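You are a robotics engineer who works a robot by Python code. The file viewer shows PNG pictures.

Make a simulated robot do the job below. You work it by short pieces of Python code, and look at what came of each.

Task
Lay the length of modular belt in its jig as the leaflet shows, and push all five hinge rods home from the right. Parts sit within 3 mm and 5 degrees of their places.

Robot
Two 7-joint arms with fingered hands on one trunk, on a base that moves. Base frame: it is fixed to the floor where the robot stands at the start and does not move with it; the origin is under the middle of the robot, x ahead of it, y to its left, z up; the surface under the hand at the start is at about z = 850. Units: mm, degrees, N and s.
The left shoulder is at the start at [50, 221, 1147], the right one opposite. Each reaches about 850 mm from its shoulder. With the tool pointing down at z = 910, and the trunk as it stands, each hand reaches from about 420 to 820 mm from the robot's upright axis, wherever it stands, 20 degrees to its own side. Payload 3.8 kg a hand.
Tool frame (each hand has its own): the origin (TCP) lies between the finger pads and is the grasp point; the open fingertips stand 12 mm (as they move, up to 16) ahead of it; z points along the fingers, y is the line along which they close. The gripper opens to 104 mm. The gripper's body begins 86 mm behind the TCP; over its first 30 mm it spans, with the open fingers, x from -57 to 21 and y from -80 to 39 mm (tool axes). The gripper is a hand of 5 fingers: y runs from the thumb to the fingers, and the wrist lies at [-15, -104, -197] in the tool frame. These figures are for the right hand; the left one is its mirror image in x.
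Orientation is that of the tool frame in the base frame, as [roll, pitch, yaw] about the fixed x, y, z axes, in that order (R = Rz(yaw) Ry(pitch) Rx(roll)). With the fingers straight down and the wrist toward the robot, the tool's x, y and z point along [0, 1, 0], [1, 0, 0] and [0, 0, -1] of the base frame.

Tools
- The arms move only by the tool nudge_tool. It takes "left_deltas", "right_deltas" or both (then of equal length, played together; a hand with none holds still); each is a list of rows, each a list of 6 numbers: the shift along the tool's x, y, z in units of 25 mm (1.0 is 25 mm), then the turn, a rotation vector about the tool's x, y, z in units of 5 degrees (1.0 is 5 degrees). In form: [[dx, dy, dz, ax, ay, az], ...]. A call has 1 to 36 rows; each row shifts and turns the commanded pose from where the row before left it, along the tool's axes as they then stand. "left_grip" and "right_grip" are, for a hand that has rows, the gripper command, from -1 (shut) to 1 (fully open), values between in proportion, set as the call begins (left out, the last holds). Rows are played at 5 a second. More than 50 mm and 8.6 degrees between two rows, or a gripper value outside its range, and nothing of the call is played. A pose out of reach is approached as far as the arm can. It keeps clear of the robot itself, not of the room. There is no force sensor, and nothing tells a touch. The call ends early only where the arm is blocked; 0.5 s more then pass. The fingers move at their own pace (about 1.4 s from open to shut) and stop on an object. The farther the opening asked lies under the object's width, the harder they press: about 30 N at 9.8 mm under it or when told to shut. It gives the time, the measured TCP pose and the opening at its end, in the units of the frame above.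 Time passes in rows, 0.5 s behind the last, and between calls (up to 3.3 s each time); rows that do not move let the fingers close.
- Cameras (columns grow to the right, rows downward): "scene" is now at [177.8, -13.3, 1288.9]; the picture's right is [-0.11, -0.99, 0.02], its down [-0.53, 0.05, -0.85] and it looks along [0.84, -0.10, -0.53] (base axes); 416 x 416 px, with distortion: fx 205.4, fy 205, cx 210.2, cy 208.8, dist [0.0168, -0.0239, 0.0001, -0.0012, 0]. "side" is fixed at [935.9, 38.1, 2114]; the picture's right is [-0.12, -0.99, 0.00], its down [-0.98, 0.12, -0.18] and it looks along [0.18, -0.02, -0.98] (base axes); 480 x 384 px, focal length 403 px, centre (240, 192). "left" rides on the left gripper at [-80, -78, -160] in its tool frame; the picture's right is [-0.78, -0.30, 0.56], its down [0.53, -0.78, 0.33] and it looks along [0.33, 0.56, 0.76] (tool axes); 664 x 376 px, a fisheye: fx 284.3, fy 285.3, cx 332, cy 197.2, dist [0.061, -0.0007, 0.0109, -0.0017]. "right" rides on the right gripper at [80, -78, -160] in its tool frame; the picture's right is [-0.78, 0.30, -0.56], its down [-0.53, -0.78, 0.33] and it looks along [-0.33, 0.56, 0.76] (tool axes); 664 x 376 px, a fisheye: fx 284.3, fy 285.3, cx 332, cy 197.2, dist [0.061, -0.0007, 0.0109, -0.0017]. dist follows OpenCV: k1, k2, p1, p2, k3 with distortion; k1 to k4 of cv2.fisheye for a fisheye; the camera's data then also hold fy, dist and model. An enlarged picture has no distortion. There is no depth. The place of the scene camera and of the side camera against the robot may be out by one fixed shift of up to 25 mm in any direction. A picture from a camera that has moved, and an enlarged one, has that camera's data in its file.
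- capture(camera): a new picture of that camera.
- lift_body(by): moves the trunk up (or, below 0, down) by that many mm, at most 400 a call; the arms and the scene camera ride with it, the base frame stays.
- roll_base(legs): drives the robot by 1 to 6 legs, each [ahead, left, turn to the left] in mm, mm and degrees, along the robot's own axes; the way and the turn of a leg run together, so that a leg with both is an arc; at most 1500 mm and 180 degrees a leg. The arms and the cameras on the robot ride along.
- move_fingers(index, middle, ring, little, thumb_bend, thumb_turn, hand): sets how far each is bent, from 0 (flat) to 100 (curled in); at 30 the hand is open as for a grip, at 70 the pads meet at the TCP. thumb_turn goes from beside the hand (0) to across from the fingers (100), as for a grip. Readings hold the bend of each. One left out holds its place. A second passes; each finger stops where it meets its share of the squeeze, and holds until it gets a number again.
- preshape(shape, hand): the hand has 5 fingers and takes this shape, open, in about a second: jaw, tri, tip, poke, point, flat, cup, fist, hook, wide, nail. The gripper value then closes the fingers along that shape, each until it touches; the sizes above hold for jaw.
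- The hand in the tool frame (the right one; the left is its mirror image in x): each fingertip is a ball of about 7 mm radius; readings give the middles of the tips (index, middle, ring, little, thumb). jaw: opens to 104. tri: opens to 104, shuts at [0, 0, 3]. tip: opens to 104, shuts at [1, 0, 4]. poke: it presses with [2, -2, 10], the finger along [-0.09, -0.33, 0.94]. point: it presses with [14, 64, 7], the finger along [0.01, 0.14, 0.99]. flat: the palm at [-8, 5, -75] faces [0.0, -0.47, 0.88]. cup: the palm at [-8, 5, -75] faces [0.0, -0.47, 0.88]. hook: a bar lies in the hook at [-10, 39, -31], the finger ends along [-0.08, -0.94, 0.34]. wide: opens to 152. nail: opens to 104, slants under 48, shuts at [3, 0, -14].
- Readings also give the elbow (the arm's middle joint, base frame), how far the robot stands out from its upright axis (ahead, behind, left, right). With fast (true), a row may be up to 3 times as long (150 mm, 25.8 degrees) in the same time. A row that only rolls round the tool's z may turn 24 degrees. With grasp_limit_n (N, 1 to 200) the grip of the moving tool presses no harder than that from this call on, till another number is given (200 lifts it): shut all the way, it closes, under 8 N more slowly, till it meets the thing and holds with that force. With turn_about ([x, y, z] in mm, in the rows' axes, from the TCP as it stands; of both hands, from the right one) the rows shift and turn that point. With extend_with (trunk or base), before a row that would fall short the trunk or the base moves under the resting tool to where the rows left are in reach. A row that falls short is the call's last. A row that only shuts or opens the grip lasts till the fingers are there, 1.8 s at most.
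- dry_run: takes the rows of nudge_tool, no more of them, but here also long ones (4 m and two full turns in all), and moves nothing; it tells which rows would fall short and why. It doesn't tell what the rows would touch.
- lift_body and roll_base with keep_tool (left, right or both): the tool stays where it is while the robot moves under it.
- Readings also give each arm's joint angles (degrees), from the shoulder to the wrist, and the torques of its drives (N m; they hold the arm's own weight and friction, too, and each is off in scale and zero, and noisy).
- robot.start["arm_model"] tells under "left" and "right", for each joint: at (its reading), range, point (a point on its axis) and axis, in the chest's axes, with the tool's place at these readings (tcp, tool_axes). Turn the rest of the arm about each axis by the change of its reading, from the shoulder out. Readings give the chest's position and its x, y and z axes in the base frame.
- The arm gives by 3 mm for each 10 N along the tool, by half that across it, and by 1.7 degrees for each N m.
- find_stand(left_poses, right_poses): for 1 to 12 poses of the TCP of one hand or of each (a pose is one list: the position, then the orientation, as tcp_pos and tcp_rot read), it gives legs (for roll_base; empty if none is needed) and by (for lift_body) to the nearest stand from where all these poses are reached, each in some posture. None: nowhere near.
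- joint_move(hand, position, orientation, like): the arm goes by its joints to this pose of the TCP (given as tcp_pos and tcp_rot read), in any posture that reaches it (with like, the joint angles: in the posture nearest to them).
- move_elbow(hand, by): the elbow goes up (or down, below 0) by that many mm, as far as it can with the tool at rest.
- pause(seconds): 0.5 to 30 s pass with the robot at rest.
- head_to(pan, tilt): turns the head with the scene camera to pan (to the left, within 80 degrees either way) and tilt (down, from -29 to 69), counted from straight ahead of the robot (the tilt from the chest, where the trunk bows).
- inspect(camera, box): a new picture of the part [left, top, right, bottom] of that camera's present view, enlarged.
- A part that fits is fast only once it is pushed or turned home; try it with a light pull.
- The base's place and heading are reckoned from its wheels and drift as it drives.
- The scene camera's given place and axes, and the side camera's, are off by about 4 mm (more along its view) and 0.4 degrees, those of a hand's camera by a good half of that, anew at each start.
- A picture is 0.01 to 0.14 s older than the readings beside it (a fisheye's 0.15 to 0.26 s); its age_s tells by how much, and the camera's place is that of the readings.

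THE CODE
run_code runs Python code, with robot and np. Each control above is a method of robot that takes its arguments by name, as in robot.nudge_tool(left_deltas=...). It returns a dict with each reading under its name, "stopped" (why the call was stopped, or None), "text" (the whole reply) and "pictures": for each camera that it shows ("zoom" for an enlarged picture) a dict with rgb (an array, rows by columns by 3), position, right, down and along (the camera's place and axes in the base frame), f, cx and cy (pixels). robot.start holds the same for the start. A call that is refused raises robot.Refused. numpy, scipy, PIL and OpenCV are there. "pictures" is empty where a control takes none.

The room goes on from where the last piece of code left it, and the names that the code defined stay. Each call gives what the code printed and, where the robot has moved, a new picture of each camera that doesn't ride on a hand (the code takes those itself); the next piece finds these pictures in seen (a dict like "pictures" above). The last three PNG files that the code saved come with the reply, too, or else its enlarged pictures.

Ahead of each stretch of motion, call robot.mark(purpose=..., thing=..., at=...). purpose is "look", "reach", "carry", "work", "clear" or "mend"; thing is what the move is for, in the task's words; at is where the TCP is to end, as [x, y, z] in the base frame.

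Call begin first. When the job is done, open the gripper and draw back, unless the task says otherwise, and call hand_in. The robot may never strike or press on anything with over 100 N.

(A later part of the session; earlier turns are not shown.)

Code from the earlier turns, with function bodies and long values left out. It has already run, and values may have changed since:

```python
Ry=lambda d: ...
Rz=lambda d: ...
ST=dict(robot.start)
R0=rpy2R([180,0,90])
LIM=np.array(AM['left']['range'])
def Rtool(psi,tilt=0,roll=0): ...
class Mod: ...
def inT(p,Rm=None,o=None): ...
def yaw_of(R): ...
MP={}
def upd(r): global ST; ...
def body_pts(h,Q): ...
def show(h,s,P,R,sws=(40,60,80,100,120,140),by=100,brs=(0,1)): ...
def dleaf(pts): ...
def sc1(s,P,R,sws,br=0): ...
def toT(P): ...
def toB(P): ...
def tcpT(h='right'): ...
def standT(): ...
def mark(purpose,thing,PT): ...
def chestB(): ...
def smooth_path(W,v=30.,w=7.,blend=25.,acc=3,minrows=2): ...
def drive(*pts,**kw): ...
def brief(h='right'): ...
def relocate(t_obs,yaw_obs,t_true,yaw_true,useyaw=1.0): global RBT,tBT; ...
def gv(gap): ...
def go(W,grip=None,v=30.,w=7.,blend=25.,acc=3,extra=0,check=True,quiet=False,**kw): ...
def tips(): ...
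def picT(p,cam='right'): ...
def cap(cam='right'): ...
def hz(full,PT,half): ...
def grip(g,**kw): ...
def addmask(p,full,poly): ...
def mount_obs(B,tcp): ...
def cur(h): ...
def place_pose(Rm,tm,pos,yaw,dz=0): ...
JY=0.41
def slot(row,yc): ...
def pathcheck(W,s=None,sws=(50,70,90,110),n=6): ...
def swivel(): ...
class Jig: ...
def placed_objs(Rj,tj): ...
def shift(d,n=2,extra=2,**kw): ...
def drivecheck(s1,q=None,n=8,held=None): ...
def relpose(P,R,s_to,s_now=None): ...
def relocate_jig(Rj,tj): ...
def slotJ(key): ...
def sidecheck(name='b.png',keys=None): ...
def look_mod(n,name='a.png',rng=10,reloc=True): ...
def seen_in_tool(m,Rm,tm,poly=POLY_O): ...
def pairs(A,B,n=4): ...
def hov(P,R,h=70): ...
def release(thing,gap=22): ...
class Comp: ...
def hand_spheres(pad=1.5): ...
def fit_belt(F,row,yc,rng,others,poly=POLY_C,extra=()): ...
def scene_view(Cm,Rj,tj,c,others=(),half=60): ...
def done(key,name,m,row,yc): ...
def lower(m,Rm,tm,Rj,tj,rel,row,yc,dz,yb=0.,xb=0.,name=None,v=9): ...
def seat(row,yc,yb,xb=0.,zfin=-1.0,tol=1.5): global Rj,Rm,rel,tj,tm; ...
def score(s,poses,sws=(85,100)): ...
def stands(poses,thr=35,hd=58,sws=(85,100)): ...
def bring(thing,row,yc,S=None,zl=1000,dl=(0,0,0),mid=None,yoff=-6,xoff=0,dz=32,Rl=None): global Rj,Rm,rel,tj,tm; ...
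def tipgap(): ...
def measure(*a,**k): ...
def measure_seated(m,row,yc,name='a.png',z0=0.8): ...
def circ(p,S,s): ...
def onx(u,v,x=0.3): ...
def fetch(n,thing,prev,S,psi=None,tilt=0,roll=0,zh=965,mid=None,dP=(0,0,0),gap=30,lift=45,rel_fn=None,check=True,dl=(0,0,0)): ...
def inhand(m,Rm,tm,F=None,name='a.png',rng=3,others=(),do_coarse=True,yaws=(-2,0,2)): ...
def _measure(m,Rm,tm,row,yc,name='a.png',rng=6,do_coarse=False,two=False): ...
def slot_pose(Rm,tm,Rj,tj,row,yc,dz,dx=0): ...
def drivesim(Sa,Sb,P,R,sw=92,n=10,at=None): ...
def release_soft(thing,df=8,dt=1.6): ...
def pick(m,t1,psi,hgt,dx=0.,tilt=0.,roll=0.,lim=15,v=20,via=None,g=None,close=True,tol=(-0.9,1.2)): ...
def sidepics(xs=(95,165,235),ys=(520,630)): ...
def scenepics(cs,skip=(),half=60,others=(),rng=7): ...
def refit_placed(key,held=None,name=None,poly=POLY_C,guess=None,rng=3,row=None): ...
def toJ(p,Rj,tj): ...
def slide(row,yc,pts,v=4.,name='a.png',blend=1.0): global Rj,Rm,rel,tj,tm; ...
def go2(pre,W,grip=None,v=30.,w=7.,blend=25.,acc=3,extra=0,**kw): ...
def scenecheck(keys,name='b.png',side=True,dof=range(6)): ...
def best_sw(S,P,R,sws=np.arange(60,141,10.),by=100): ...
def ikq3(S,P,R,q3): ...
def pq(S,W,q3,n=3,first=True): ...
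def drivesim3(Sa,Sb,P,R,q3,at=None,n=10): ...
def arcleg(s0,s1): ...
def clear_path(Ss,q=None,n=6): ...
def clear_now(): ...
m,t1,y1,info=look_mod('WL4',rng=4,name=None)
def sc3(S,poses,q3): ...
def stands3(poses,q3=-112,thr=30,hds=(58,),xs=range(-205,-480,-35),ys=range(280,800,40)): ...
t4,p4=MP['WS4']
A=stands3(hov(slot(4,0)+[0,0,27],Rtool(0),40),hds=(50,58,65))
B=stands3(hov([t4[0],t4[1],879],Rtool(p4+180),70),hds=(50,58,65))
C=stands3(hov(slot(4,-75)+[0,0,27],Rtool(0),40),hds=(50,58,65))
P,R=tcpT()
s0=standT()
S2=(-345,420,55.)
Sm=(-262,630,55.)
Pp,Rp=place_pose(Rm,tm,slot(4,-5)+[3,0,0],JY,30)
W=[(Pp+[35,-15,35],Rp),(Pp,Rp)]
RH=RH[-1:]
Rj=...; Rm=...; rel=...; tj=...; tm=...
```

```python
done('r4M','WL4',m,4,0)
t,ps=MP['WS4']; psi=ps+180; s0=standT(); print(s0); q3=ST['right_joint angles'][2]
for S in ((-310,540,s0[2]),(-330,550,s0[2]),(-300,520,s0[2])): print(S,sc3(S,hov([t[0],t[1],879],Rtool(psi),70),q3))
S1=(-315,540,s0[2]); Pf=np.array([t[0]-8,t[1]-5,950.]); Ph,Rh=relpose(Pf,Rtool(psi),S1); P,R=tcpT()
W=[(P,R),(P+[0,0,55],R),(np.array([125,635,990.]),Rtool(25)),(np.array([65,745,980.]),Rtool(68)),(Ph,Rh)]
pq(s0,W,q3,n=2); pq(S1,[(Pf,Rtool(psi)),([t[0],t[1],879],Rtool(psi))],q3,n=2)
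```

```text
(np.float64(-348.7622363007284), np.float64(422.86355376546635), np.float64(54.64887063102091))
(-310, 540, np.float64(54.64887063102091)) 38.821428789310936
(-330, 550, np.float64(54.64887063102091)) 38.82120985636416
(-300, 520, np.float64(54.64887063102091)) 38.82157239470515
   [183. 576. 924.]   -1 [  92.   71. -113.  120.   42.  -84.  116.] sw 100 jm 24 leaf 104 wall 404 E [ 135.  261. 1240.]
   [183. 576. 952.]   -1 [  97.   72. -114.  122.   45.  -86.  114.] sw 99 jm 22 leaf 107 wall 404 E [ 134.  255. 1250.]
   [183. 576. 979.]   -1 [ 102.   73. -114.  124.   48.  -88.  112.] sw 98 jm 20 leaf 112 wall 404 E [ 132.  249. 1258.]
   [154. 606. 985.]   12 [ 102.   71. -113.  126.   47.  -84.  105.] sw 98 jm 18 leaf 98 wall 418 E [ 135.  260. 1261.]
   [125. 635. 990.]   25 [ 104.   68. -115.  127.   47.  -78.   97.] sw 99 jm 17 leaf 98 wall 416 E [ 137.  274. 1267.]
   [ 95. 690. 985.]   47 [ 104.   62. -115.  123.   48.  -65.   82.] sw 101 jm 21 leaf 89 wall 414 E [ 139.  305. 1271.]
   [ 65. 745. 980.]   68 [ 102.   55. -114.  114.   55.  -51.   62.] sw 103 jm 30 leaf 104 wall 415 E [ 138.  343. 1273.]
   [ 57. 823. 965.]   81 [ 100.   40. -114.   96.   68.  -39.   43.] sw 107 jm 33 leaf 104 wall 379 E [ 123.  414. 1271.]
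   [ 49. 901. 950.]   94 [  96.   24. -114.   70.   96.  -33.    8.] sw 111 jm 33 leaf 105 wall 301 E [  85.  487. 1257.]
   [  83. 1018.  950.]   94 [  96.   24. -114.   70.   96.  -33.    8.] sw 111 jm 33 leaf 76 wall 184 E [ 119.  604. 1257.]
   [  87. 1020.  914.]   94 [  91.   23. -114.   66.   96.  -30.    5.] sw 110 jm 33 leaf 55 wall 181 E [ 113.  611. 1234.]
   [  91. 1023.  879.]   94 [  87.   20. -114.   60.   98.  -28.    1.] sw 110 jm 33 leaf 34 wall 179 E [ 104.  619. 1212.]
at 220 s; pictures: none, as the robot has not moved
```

```python
release('long white module'); mark('reach','short white module for row 4',[t[0],t[1],880])
go(W[1:],grip=gv(28),v=38,w=8,blend=20)
assert clear_path([standT(),S1])>25
drive(S1); upd(robot.pause(seconds=0.5)); brief(); clear_now()
m,t1,y1,info=look_mod('WS4')
```

```text
gap 20.5 [[8.0, 18.1, 4.0], [-8.6, 17.4, 3.5]] [-0.2, -18.9, 3.2] [61.0, 62.0, 97.0, 97.0, 62.0, 100.0] t 221.5
t 225.5 tcpT [ 49.3 901.8 947.1] ypr [93.7  0.5  0.1] gap 25.7 q [89.4, 25.4, -103.9, 68.8, 88.6, -38.3, 7.0] elbT [  88.  482. 1228.]
clearance (leaflet, wall) [(47, 277), (42, 257), (37, 238), (32, 218), (27, 199), (22, 179), (17, 160)]
Traceback (most recent call last):
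  File "code135", line 4, in <module>
    assert clear_path([standT(),S1])>25
           ^^^^^^^^^^^^^^^^^^^^^^^^^^^^
AssertionError
at 226 s; pictures: scene, side
```

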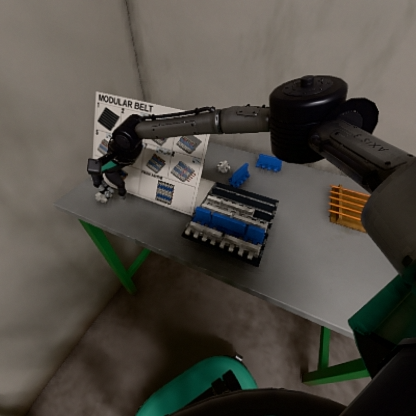

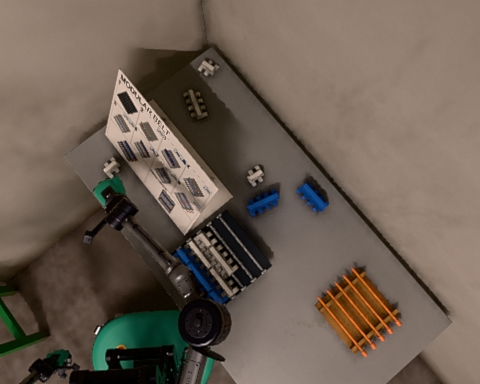

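```python
drive(S1); upd(robot.pause(seconds=0.5)); brief(); clear_now()
m,t1,y1,info=look_mod('WS4')
```

```text
drive [[115.0, 40.0, 0.0]] -> [-315.3  540.8   54.2] t 227.5
t 228.0 tcpT [  85.  1020.9  947.6] ypr [93.6  0.3  0.1] gap 25.7 q [89.4, 25.3, -103.9, 68.8, 88.4, -38.2, 7.2] elbT [ 124.  601. 1232.]
now: leaflet 73 (pt 24) wall 179 swivel 100
WS4 offset [-1.56  0.28 -2.39] yaw -0.24 {'n': 227, 'used': 226, 'med': 0.084, 'inl': 0.94}
at 228 s; pictures: scene, side, a.png
```

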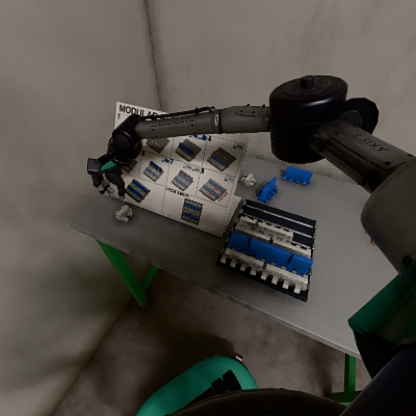

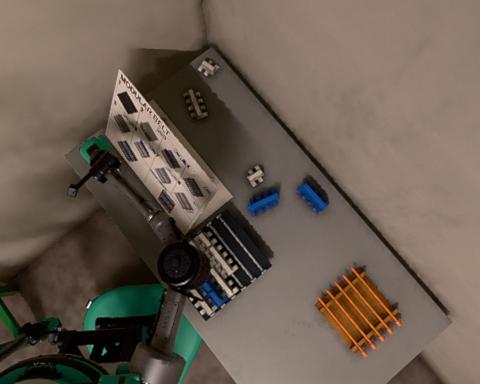

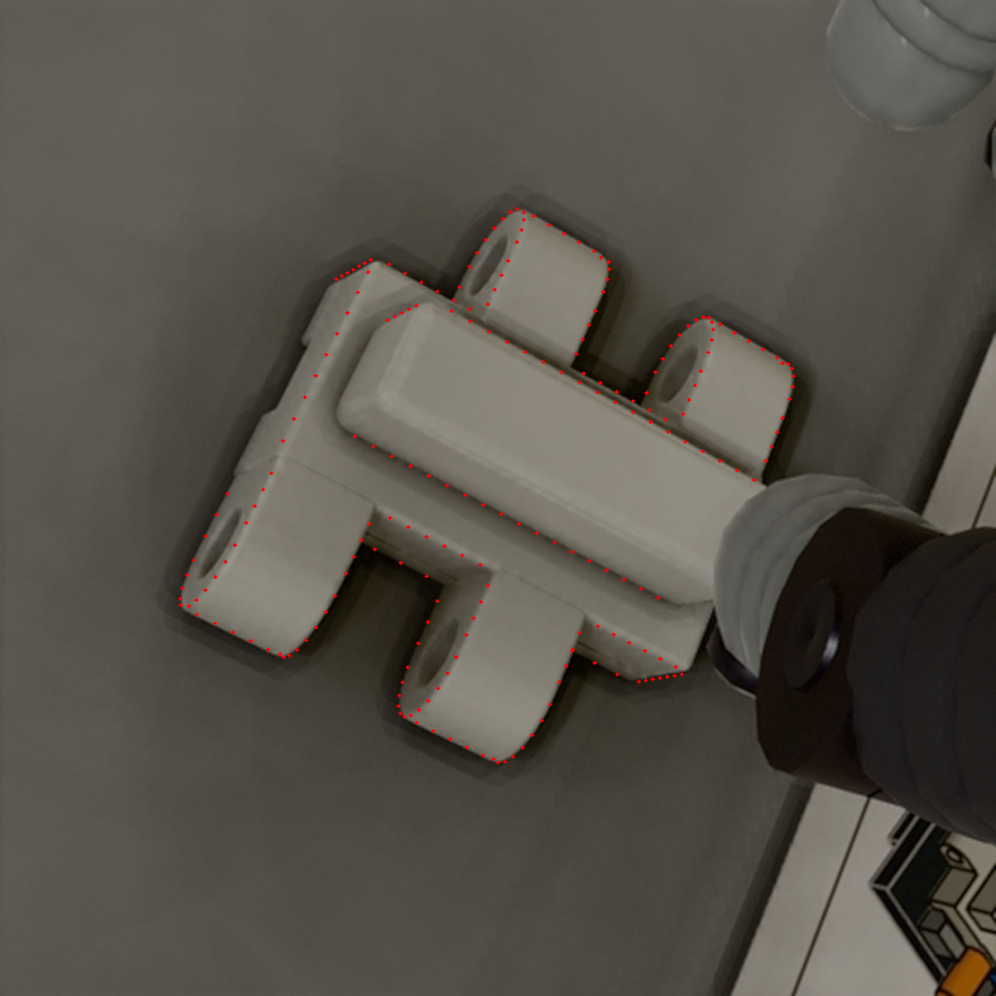

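```python
psi=y1+180
Rm,tm=pick(m,t1,psi,26.3,v=18); clear_now()
Rm,tm,p=inhand(m,Rm,tm)
hd=standT()[2]; q3=-105
tb2,pb2=MP['BL2']; tb3,pb3=MP['BL3']
sets={'r4R':hov(slot(4,-75)+[0,0,27],Rtool(0),40),'BL2':hov([tb2[0],tb2[1],894],Rtool(pb2),80),'BL3':hov([tb3[0],tb3[1],894],Rtool(pb3),80),'r5L':hov(slot(5,50)+[0,0,42],Rtool(0),40),'r5R':hov(slot(5,-50)+[0,0,42],Rtool(0),40)}
for x in (-250,-280,-310,-340):
    for y in (300,330,360,390): print((x,y),{k:round(sc3((x,y,hd),v,q3)) for k,v in sets.items()})
```

```text
t 229.8 tcpT [  91.5 1022.   879.9] ypr [93.6  0.2  0.2] gap 25.7 q [81.1, 21.5, -102.9, 60.2, 87.7, -33.2, 2.2] elbT [ 112.  613. 1194.]
grasp error (across, along, up) [0.5 0.3 1.8] kinematic 0.9 yaw -0.1 {'n': 151, 'used': 149, 'med': 0.082, 'inl': 0.93}
gap 7.5 [[8.5, 11.2, 4.6], [-9.3, 11.3, 4.5]] [0.3, -9.8, 3.6] [67.0, 67.0, 98.0, 99.0, 68.0, 100.0] t 231.3
now: leaflet 34 (pt 24) wall 178 swivel 100
in hand: t [-0.7   0.73 28.39] rot(world-ish ypr) [ 0.17  0.81 -0.75] {'n': 134, 'used': 128, 'med': 0.099, 'inl': 0.9}
(-250, 300) {'r4R': 40, 'BL2': 50, 'BL3': 23, 'r5L': 56, 'r5R': 48}
(-250, 330) {'r4R': 31, 'BL2': 62, 'BL3': 40, 'r5L': 54, 'r5R': 47}
(-250, 360) {'r4R': 18, 'BL2': 71, 'BL3': 51, 'r5L': 52, 'r5R': 37}
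(-250, 390) {'r4R': 6, 'BL2': 79, 'BL3': 61, 'r5L': 50, 'r5R': 24}
(-280, 300) {'r4R': 48, 'BL2': 31, 'BL3': -99, 'r5L': 56, 'r5R': 56}
(-280, 330) {'r4R': 39, 'BL2': 45, 'BL3': 12, 'r5L': 56, 'r5R': 55}
(-280, 360) {'r4R': 26, 'BL2': 56, 'BL3': 30, 'r5L': 56, 'r5R': 46}
(-280, 390) {'r4R': 14, 'BL2': 65, 'BL3': 42, 'r5L': 56, 'r5R': 34}
(-310, 300) {'r4R': 57, 'BL2': -99, 'BL3': -99, 'r5L': 56, 'r5R': 65}
(-310, 330) {'r4R': 48, 'BL2': 22, 'BL3': -99, 'r5L': 56, 'r5R': 64}
(-310, 360) {'r4R': 35, 'BL2': 37, 'BL3': -99, 'r5L': 56, 'r5R': 57}
(-310, 390) {'r4R': 24, 'BL2': 48, 'BL3': 14, 'r5L': 56, 'r5R': 45}
(-340, 300) {'r4R': 65, 'BL2': -99, 'BL3': -99, 'r5L': 56, 'r5R': 73}
(-340, 330) {'r4R': 58, 'BL2': -99, 'BL3': -99, 'r5L': 56, 'r5R': 72}
(-340, 360) {'r4R': 46, 'BL2': 4, 'BL3': -99, 'r5L': 56, 'r5R': 68}
(-340, 390) {'r4R': 29, 'BL2': 24, 'BL3': -99, 'r5L': 56, 'r5R': 48}
at 231 s; pictures: scene, side, a.png
```

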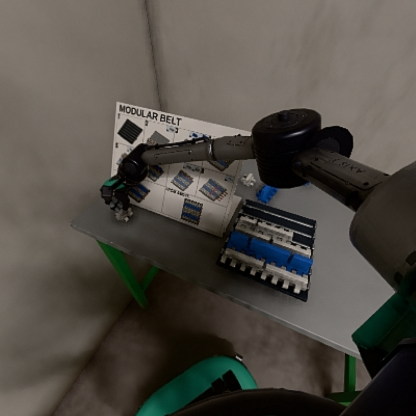

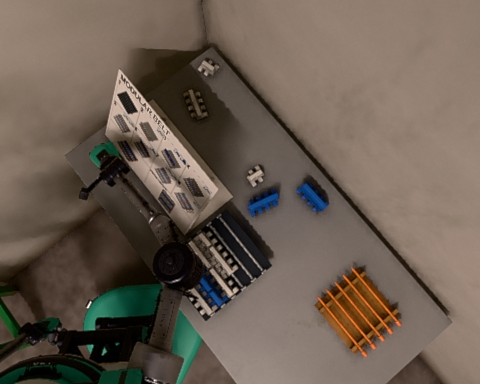

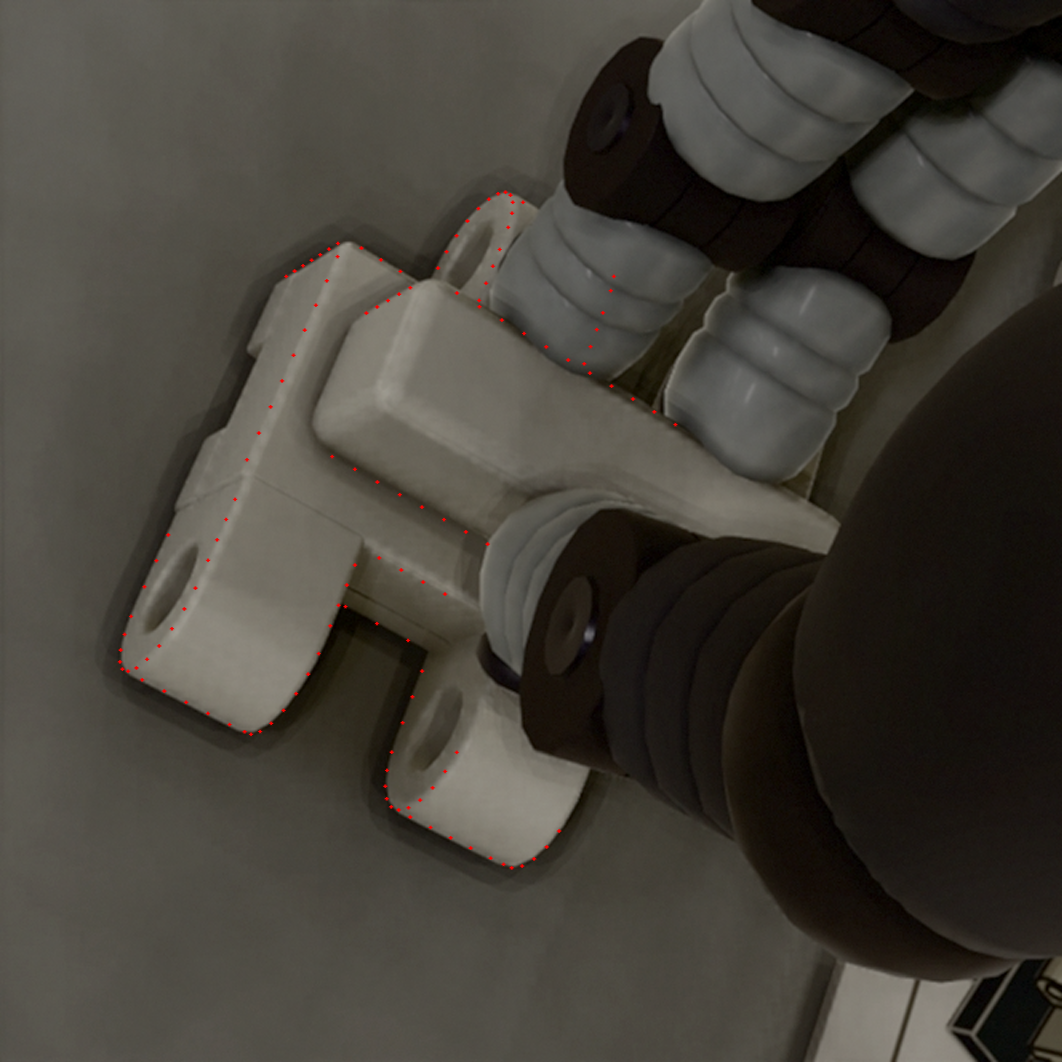

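```python
S2=(-252,325,hd); P,R=tcpT(); Rm=R0.T@Rz(0.3)@Ry(1.2); RH=[]
Ph=np.array([35,965,990.]); Rh=Rtool(85)
pq(standT(),[(P,R),(P+[-4,0,45],R),(Ph,Rh)],-103,n=1); drivesim3(standT(),S2,Ph,Rh,-103,at=standT(),n=5)
Pp,Rp=place_pose(Rm,tm,slot(4,-75-2)+[3,0,0],JY,30)
Pa=Ph+[S2[0]-standT()[0],S2[1]-standT()[1],0]
W2=[(np.array([140,650,995.]),Rtool(50)),(np.array([188,540,990.]),Rtool(10)),(Pp+[3,3,18],Rp),(Pp,Rp)]
pq(S2,[(Pa,Rh)]+W2,-103,n=2)
```

```text
[  92. 1022.  880.]   94 [  82.   21. -103.   60.   89.  -33.    1.] sw 100 jm 44 leaf 33 wall 180 E [ 107.  610. 1191.]
   [  88. 1022.  925.]   94 [  86.   24. -103.   66.   88.  -37.    5.] sw 100 jm 44 leaf 59 wall 180 E [ 117.  603. 1215.]
   [ 35. 965. 990.]   85 [  94.   35. -102.   96.   66.  -48.   41.] sw 99 jm 45 leaf 136 wall 237 E [ 148.  555. 1253.]
[  94.   35. -102.   96.   66.  -48.   41.] [(81, 212), (71, 255), (60, 298), (49, 341), (39, 356), (28, 344)]
   [ 96. 751. 990.]   85 [  94.   35. -102.   96.   66.  -48.   41.] sw 99 jm 45 leaf 83 wall 344 E [ 209.  341. 1253.]
   [118. 700. 992.]   68 [  95.   43. -103.  108.   54.  -59.   65.] sw 98 jm 36 leaf 65 wall 329 E [ 224.  303. 1255.]
   [140. 650. 995.]   50 [  95.   49. -103.  117.   49.  -71.   82.] sw 97 jm 27 leaf 77 wall 322 E [ 231.  272. 1254.]
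   [164. 595. 992.]   30 [  94.   55. -103.  123.   47.  -84.   99.] sw 96 jm 21 leaf 101 wall 318 E [ 235.  245. 1251.]
   [188. 540. 990.]   10 [  93.   60. -103.  127.   49.  -95.  114.] sw 95 jm 17 leaf 144 wall 317 E [ 236.  219. 1247.]
   [188. 522. 981.]    5 [  92.   61. -104.  129.   48.  -98.  119.] sw 95 jm 15 leaf 162 wall 317 E [ 236.  213. 1244.]
   [189. 503. 972.]    0 [  89.   62. -103.  131.   47. -101.  124.] sw 94 jm 13 leaf 179 wall 317 E [ 236.  206. 1236.]
   [187. 502. 963.]    0 [  88.   62. -103.  130.   45. -100.  125.] sw 94 jm 14 leaf 180 wall 317 E [ 236.  206. 1232.]
   [186. 500. 954.]    0 [  87.   62. -104.  130.   44. -100.  125.] sw 94 jm 14 leaf 179 wall 318 E [ 235.  207. 1228.]
at 231 s; pictures: none, as the robot has not moved
```

```python
mark('carry','short white module for row 4',place_pose(Rm,tm,slot(4,-75),JY)[0])
go([(P+[-4,0,45],R),(Ph,Rh)],v=35,w=7.5)
assert clear_path([standT(),S2])>20
drive(S2)
go(W2,v=38,w=8,blend=20,extra=3)
Rm,tm,Rj,tj,rel=measure(m,Rm,tm,4,-75,rng=10,do_coarse=True,two=True)
```

```text
t 233.2 tcpT [ 33.9 966.3 990.2] ypr [84.9 -0.2 -0.2] gap 6.4 q [99.2, 34.2, -108.5, 96.2, 67.8, -44.6, 44.3] elbT [ 147.  561. 1270.]
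clearance (leaflet, wall) [(78, 214), (69, 250), (60, 286), (51, 321), (43, 357), (34, 352), (25, 342)]
drive [[-139.0, -174.0, 0.0]] -> [-246.8  322.9   54.8] t 235.6
t 239.1 tcpT [184.5 501.2 954.3] ypr [-0.  -1.3 -0.1] gap 5.3 q [97.5, 59.4, -114.8, 130.7, 48.3, -97.3, 130.0] elbT [ 241.  220. 1250.]
in hand: t [-0.1  -0.33 27.95] rot(world-ish ypr) [1.4  1.82 0.52] {'n': 138, 'used': 129, 'med': 0.148, 'inl': 0.84}
  two views: moved [ 0.34 -0.36 -1.08] 0.72 {'n': 201, 'used': 199, 'med': 0.152, 'inl': 0.77}
jig [ 2.18 -2.17  0.54] [0.38 0.12 0.1 ] {'n': 3551, 'used': 3336, 'med': 0.188, 'inl': 0.69} 
  module-slot [-0.91  1.49 28.94] ypr [1.11 0.74 0.17]
at 239 s; pictures: scene, side, a.png
```

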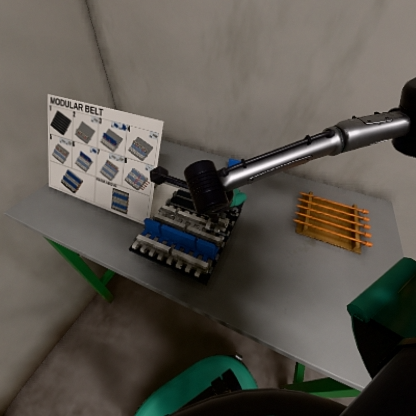

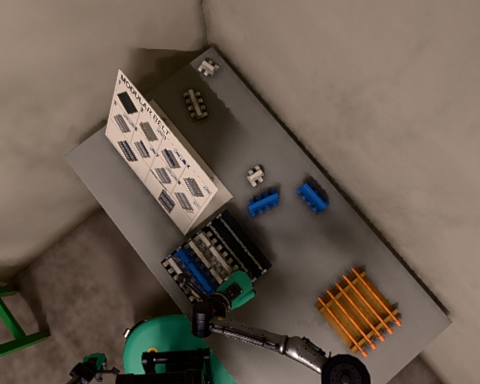

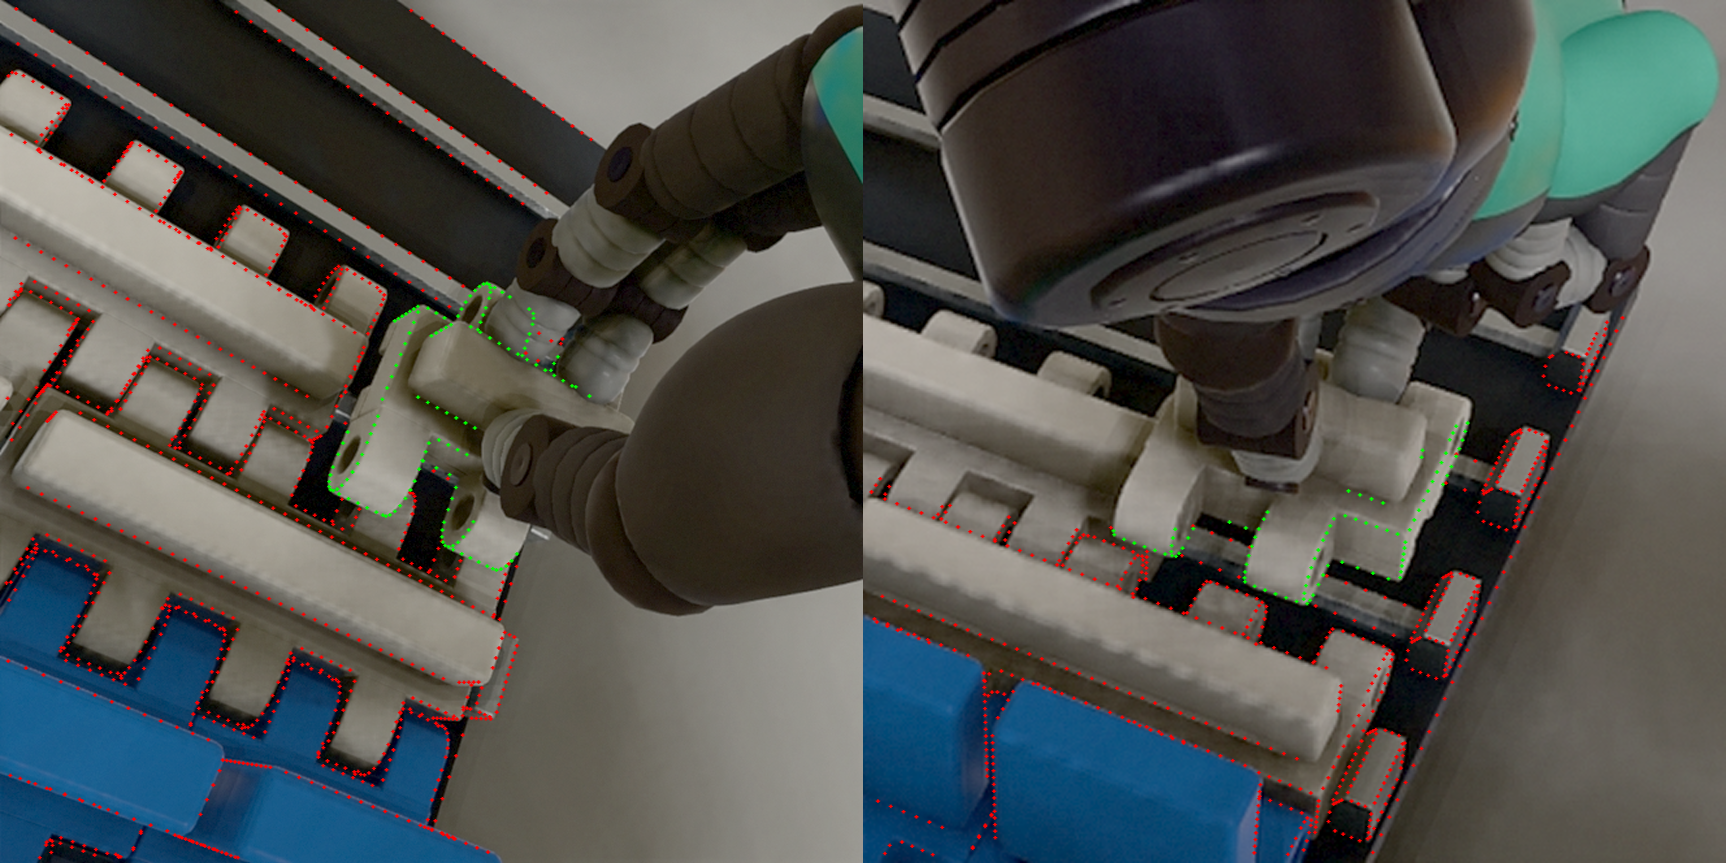

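```python
Rm,tm,Rj,tj,rel=lower(m,Rm,tm,Rj,tj,rel,4,-75,16,yb=-0.3,xb=0.1,name=None)
if abs(rel[1]+0.3)<1.2 and abs(rel[0])<2:
    Rm,tm,Rj,tj,rel=lower(m,Rm,tm,Rj,tj,rel,4,-75,-0.6,yb=-0.25,xb=0.1,name='a.png',v=5)
```

```text
t 240.4 tcpT [182.7 502.  942.3] ypr [-0.9 -1.9 -0.4] gap 5.3 q [95.7, 58.0, -115.4, 129.6, 46.9, -97.6, 132.0] elbT [ 238.  228. 1248.]
in hand: t [-0.17 -0.38 28.55] rot(world-ish ypr) [1.35 2.96 0.4 ] {'n': 141, 'used': 128, 'med': 0.129, 'inl': 0.82}
  two views: moved [-0.08  0.07  0.34] 0.71 {'n': 155, 'used': 153, 'med': 0.156, 'inl': 0.83}
jig [ 0.29 -0.81  0.84] [0.44 0.12 0.  ] {'n': 3459, 'used': 3213, 'med': 0.186, 'inl': 0.68} 
  module-slot [-1.01  1.05 17.31] ypr [ 0.09  0.62 -0.24]
at 240 s; pictures: scene, side, 1648_zoom.png, 1649_zoom.png, 1650_zoom.png
```

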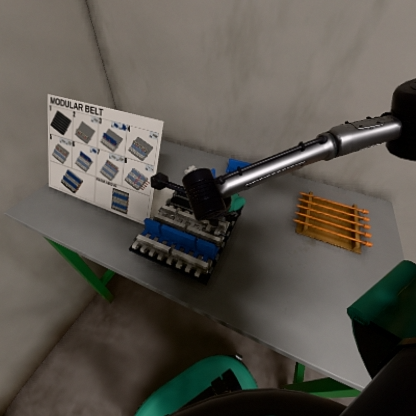

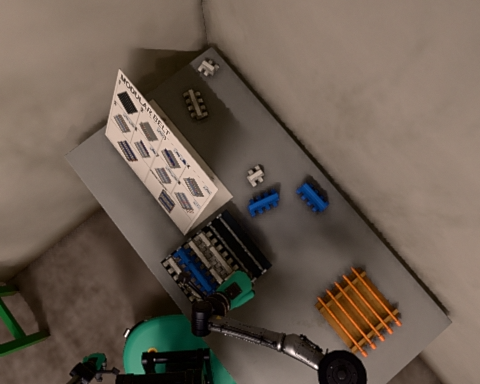

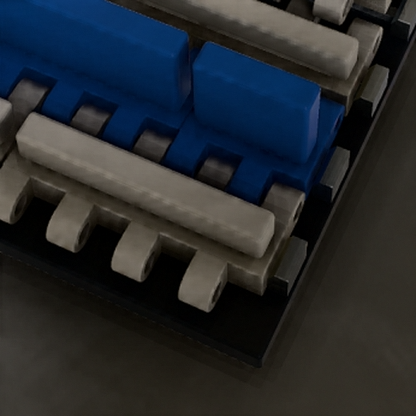

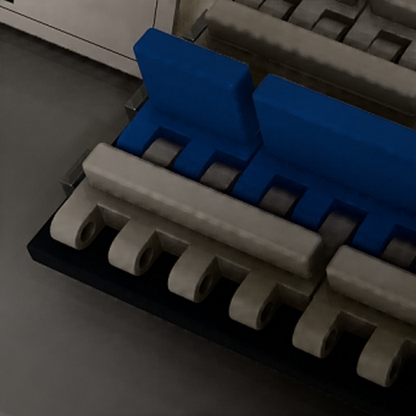

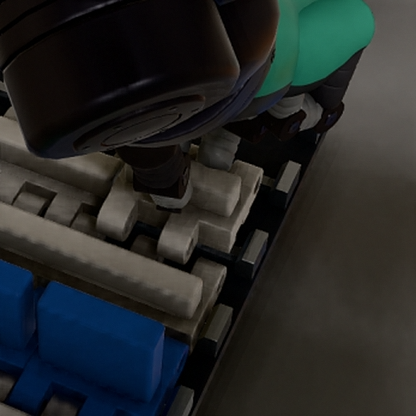

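```python
slide(4,-75,[(0.1,-0.4,15.6),(0.1,-0.3,-0.6)],v=4.5,blend=0.5)
```

```text
t 242.3 tcpT [182.3 502.3 924.8] ypr [-1.5 -2.4  0.1] gap 5.3 q [93.4, 57.3, -116.4, 128.4, 44.4, -96.8, 133.8] elbT [ 240.  233. 1237.]
in hand: t [-0.78  0.45 29.2 ] rot(world-ish ypr) [ 1.36  2.24 -0.34] {'n': 85, 'used': 78, 'med': 0.109, 'inl': 0.82}
  two views: moved [ 0.26 -0.29 -0.83] 0.7 {'n': 70, 'used': 68, 'med': 0.088, 'inl': 0.9}
jig [-0.74  1.51  0.42] [0.31 0.12 0.19] {'n': 3345, 'used': 3121, 'med': 0.193, 'inl': 0.7} 
  module-slot [ 1.15 -1.67 -1.34] ypr [-0.38  0.43 -0.62]
at 242 s; pictures: scene, side, a.png
```

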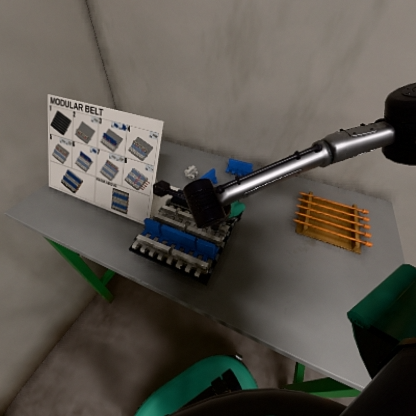

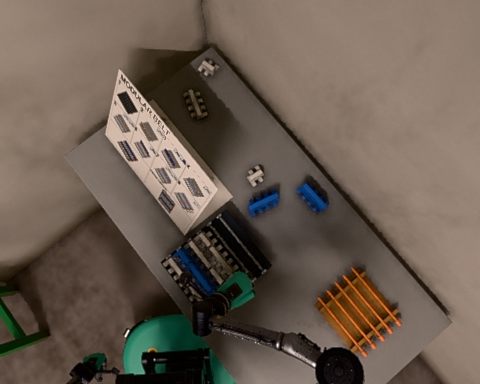

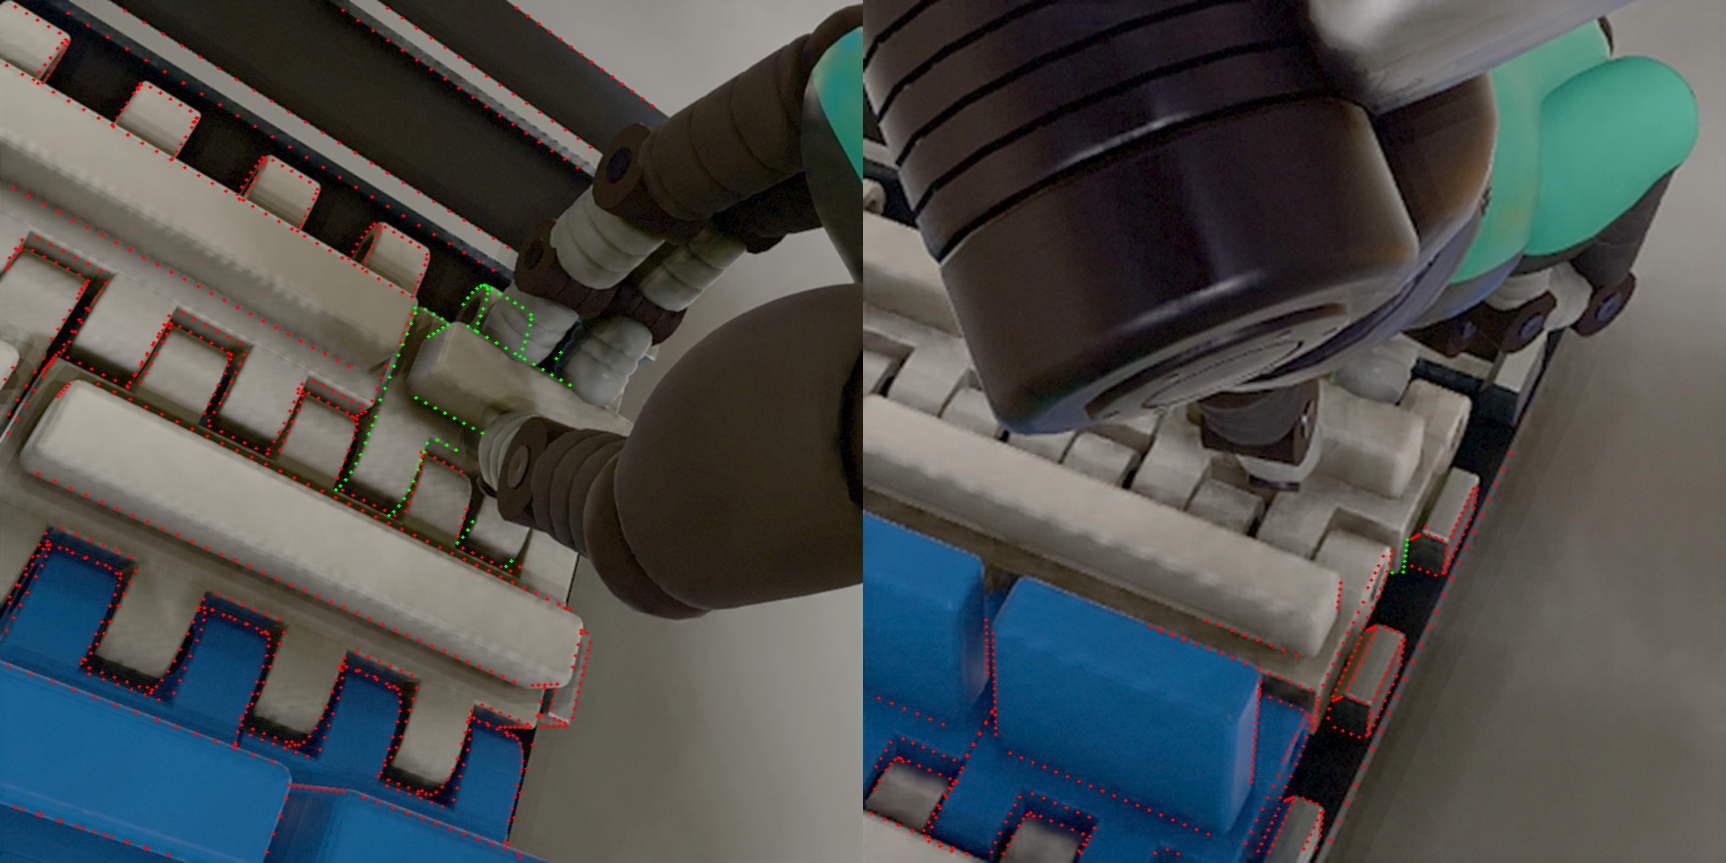

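```python
rel=np.array([0,-0.6,0.6]); done('r4R','WS4',m,4,-75)
t,ps=MP['BL2']; P,R=tcpT()
pq(standT(),[(P,R),(P+[0,0,45],R),(np.array([290,560,975.]),Rtool(38)),(np.array([t[0],t[1]-3,958.]),Rtool(ps)),(np.array([t[0],t[1],894.]),Rtool(ps))],-115,n=2)
m,t1,y1,info=fetch('BL2','long blue module for row 5','short white module',None,zh=958,lift=45,mid=[([290,560,975],Rtool(38))],dP=(0,-3,0),gap=30)
```

```text
[183. 501. 925.]   -1 [  91.   57. -114.  128.   43.  -97.  133.] sw 99 jm 16 leaf 167 wall 313 E [ 240.  232. 1235.]
   [183. 501. 947.]   -1 [  96.   58. -115.  130.   47.  -98.  133.] sw 100 jm 14 leaf 176 wall 312 E [ 241.  229. 1250.]
   [183. 501. 970.]   -1 [  99.   59. -115.  132.   50. -100.  132.] sw 100 jm 12 leaf 183 wall 312 E [ 241.  224. 1260.]
   [237. 530. 972.]   18 [ 102.   67. -116.  126.   44.  -81.  104.] sw 100 jm 18 leaf 145 wall 314 E [ 239.  184. 1262.]
   [290. 560. 975.]   38 [ 102.   70. -115.  114.   49.  -60.   76.] sw 100 jm 30 leaf 116 wall 280 E [ 236.  168. 1262.]
   [342. 596. 966.]   57 [ 101.   65. -115.   96.   67.  -41.   42.] sw 103 jm 32 leaf 103 wall 222 E [ 239.  191. 1262.]
   [394. 631. 958.]   76 [  97.   54. -115.   70.  109.  -35.  -14.] sw 108 jm 32 leaf 109 wall 168 E [ 239.  248. 1256.]
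   [394. 633. 926.]   76 [  94.   52. -116.   67.  111.  -31.  -16.] sw 110 jm 31 leaf 108 wall 168 E [ 238.  258. 1243.]
   [394. 634. 894.]   76 [  90.   50. -116.   63.  115.  -28.  -20.] sw 112 jm 31 leaf 109 wall 168 E [ 235.  269. 1229.]
gap 20.5 [[9.1, 18.3, 4.2], [-7.5, 18.5, 2.5]] [-0.6, -19.4, 3.1] [61.0, 62.0, 96.0, 97.0, 63.0, 100.0] t 243.8
t 247.6 tcpT [394.8 631.2 958.9] ypr [76.3 -0.1 -0.2] gap 27.2 q [92.9, 55.3, -107.4, 69.8, 103.8, -37.3, -12.5] elbT [ 238.  243. 1240.]
r1L dx -0.48 dy -0.11 yaw -0.15 0.68
r1R dx -0.39 dy -0.58 yaw 0.06 0.71
r2L dx -0.40 dy 0.57 yaw 0.35 0.6
r2M dx -0.44 dy -0.12 yaw 0.25 0.65
r2R dx -0.42 dy 0.31 yaw 0.05 0.6
r3R dx -0.21 dy 0.28 yaw -0.19 0.65
r3L dx 0.23 dy 1.11 yaw -0.25 0.55
r4L dx -0.07 dy 0.38 yaw -0.12 0.74
r4M dx -0.02 dy -0.15 yaw 0.08 0.68
r4R dx 0.14 dy -0.73 yaw -0.67 0.73
BL2 offset [ 1.05 -0.93 -0.02] yaw 0.01 {'n': 340, 'used': 337, 'med': 0.094, 'inl': 0.89}
at 248 s; pictures: scene, side, b.png, a.png
```

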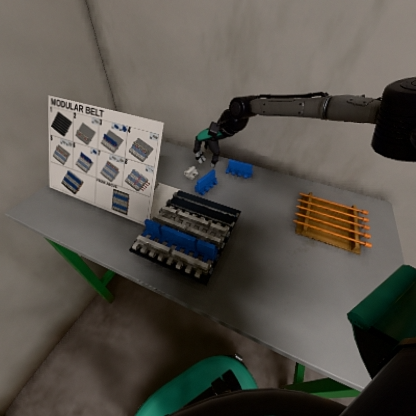

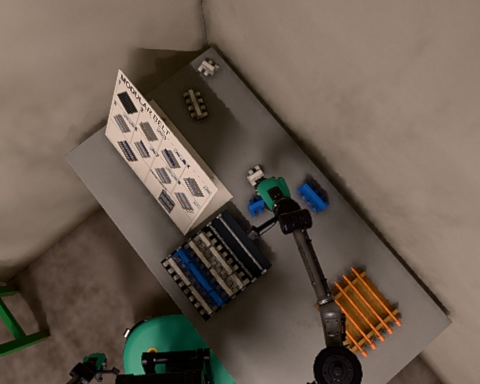

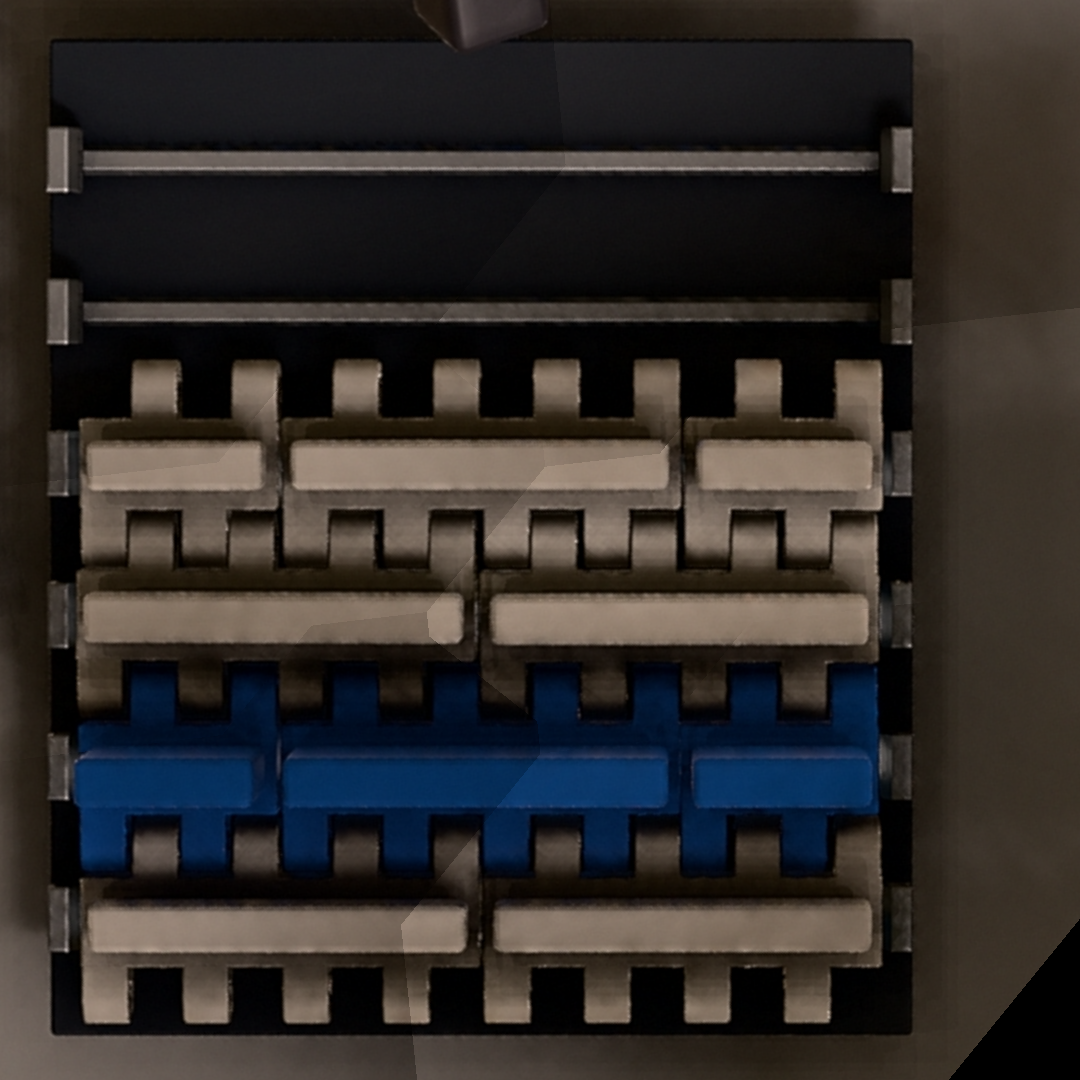

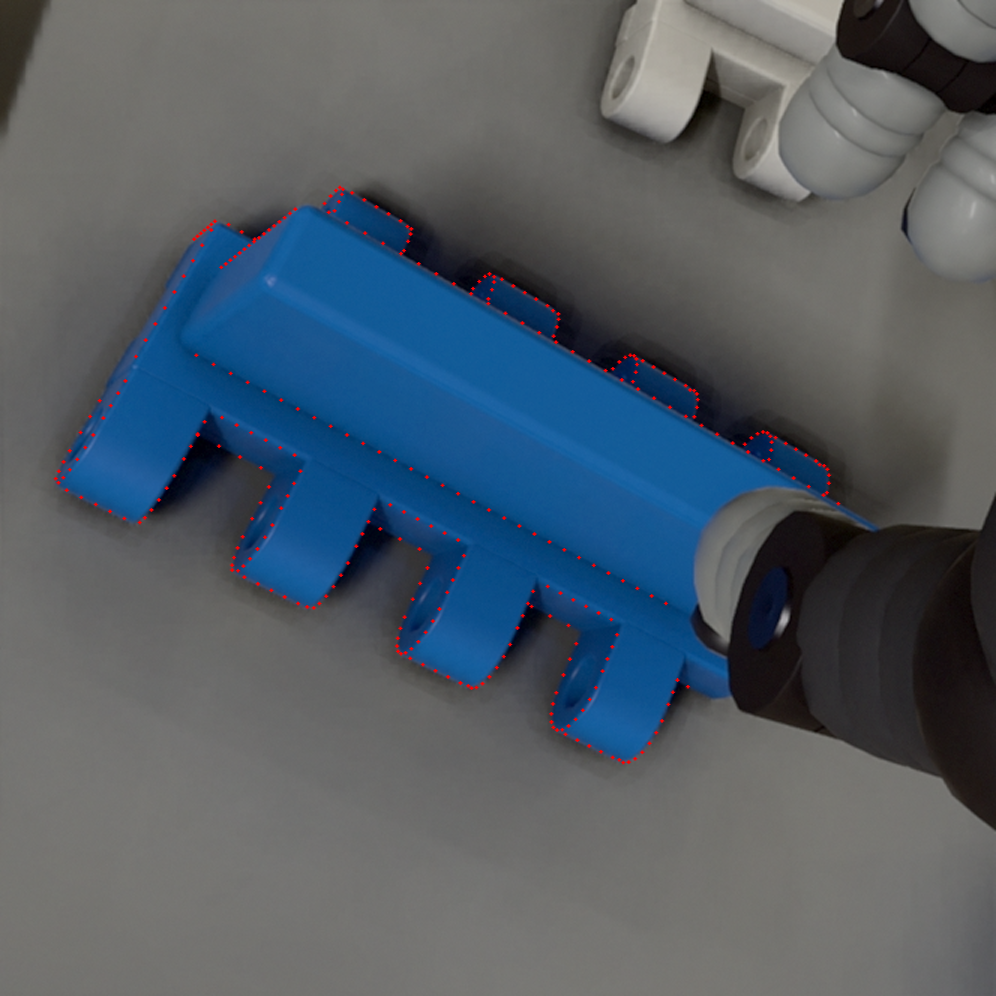

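```python
Rm,tm=pick(m,t1,y1,41,v=20,tol=(-3,3))
Rm,tm,p=inhand(m,Rm,tm,name=None)
RH=[]; P,R=tcpT(); Pp,Rp=place_pose(Rm,tm,slot(5,50-2)+[3,0,0],JY,28)
W=[(P+[0,0,45],R),(np.array([350,612,978.]),Rtool(58)),(np.array([285,606,982.]),Rtool(22)),(Pp+[8,-3,14],Rp),(Pp,Rp)]
pq(standT(),W,-110,n=1)
mark('carry','long blue module for row 5',place_pose(Rm,tm,slot(5,50),JY)[0])
go(W,v=35,w=8,blend=18,extra=3)
Rm,tm,Rj,tj,rel=measure(m,Rm,tm,5,50,rng=6,do_coarse=True,two=True)
```

```text
t 249.2 tcpT [393.6 635.9 892.7] ypr [76.4  0.  -0.1] gap 27.2 q [84.9, 51.0, -107.2, 63.0, 107.8, -30.9, -18.0] elbT [ 235.  265. 1212.]
grasp error (across, along, up) [0.6 0.1 1.1] kinematic -1.0 yaw 0.1 {'n': 193, 'used': 184, 'med': 0.112, 'inl': 0.88}
gap 7.7 [[9.6, 9.3, 4.4], [-9.2, 10.3, 3.1]] [-0.1, -12.3, 3.1] [68.0, 68.0, 98.0, 99.0, 66.0, 100.0] t 250.9
in hand: t [ 0.21 -1.26 40.87] rot(world-ish ypr) [ 0.22  0.06 -0.09] {'n': 215, 'used': 209, 'med': 0.095, 'inl': 0.92}
   [394. 636. 938.]   76 [  92.   53. -110.   67.  107.  -34.  -15.] sw 106 jm 37 leaf 105 wall 169 E [ 237.  255. 1240.]
   [350. 612. 978.]   58 [  98.   63. -110.   92.   70.  -43.   37.] sw 101 jm 37 leaf 91 wall 214 E [ 239.  204. 1258.]
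   [285. 606. 982.]   22 [  99.   57. -110.  106.   51.  -73.   92.] sw 101 jm 37 leaf 72 wall 292 E [ 239.  238. 1264.]
   [233. 621. 979.]    0 [  98.   43. -110.  103.   57.  -90.  118.] sw 103 jm 25 leaf 57 wall 326 E [ 227.  305. 1266.]
   [225. 624. 965.]    0 [  97.   42. -110.  102.   56.  -90.  120.] sw 103 jm 25 leaf 54 wall 328 E [ 225.  312. 1260.]
t 254.5 tcpT [226.2 622.7 966.6] ypr [0.1 0.  0.2] gap 6.2 q [101.8, 40.7, -115.5, 102.5, 59.4, -87.0, 121.4] elbT [ 221.  316. 1278.]
in hand: t [ 0.38 -2.99 43.73] rot(world-ish ypr) [0.88 2.09 0.44] {'n': 224, 'used': 224, 'med': 0.086, 'inl': 0.93}
  two views: moved [ 0.86 -0.07 -1.07] 0.75 {'n': 535, 'used': 468, 'med': 0.177, 'inl': 0.65}
jig [ 0.07 -1.84  1.32] [0.43 0.25 0.05] {'n': 3142, 'used': 2943, 'med': 0.17, 'inl': 0.72} 
  module-slot [ 2.8  -1.76 24.7 ] ypr [1.26 2.89 1.21]
at 255 s; pictures: scene, side, a.png
```

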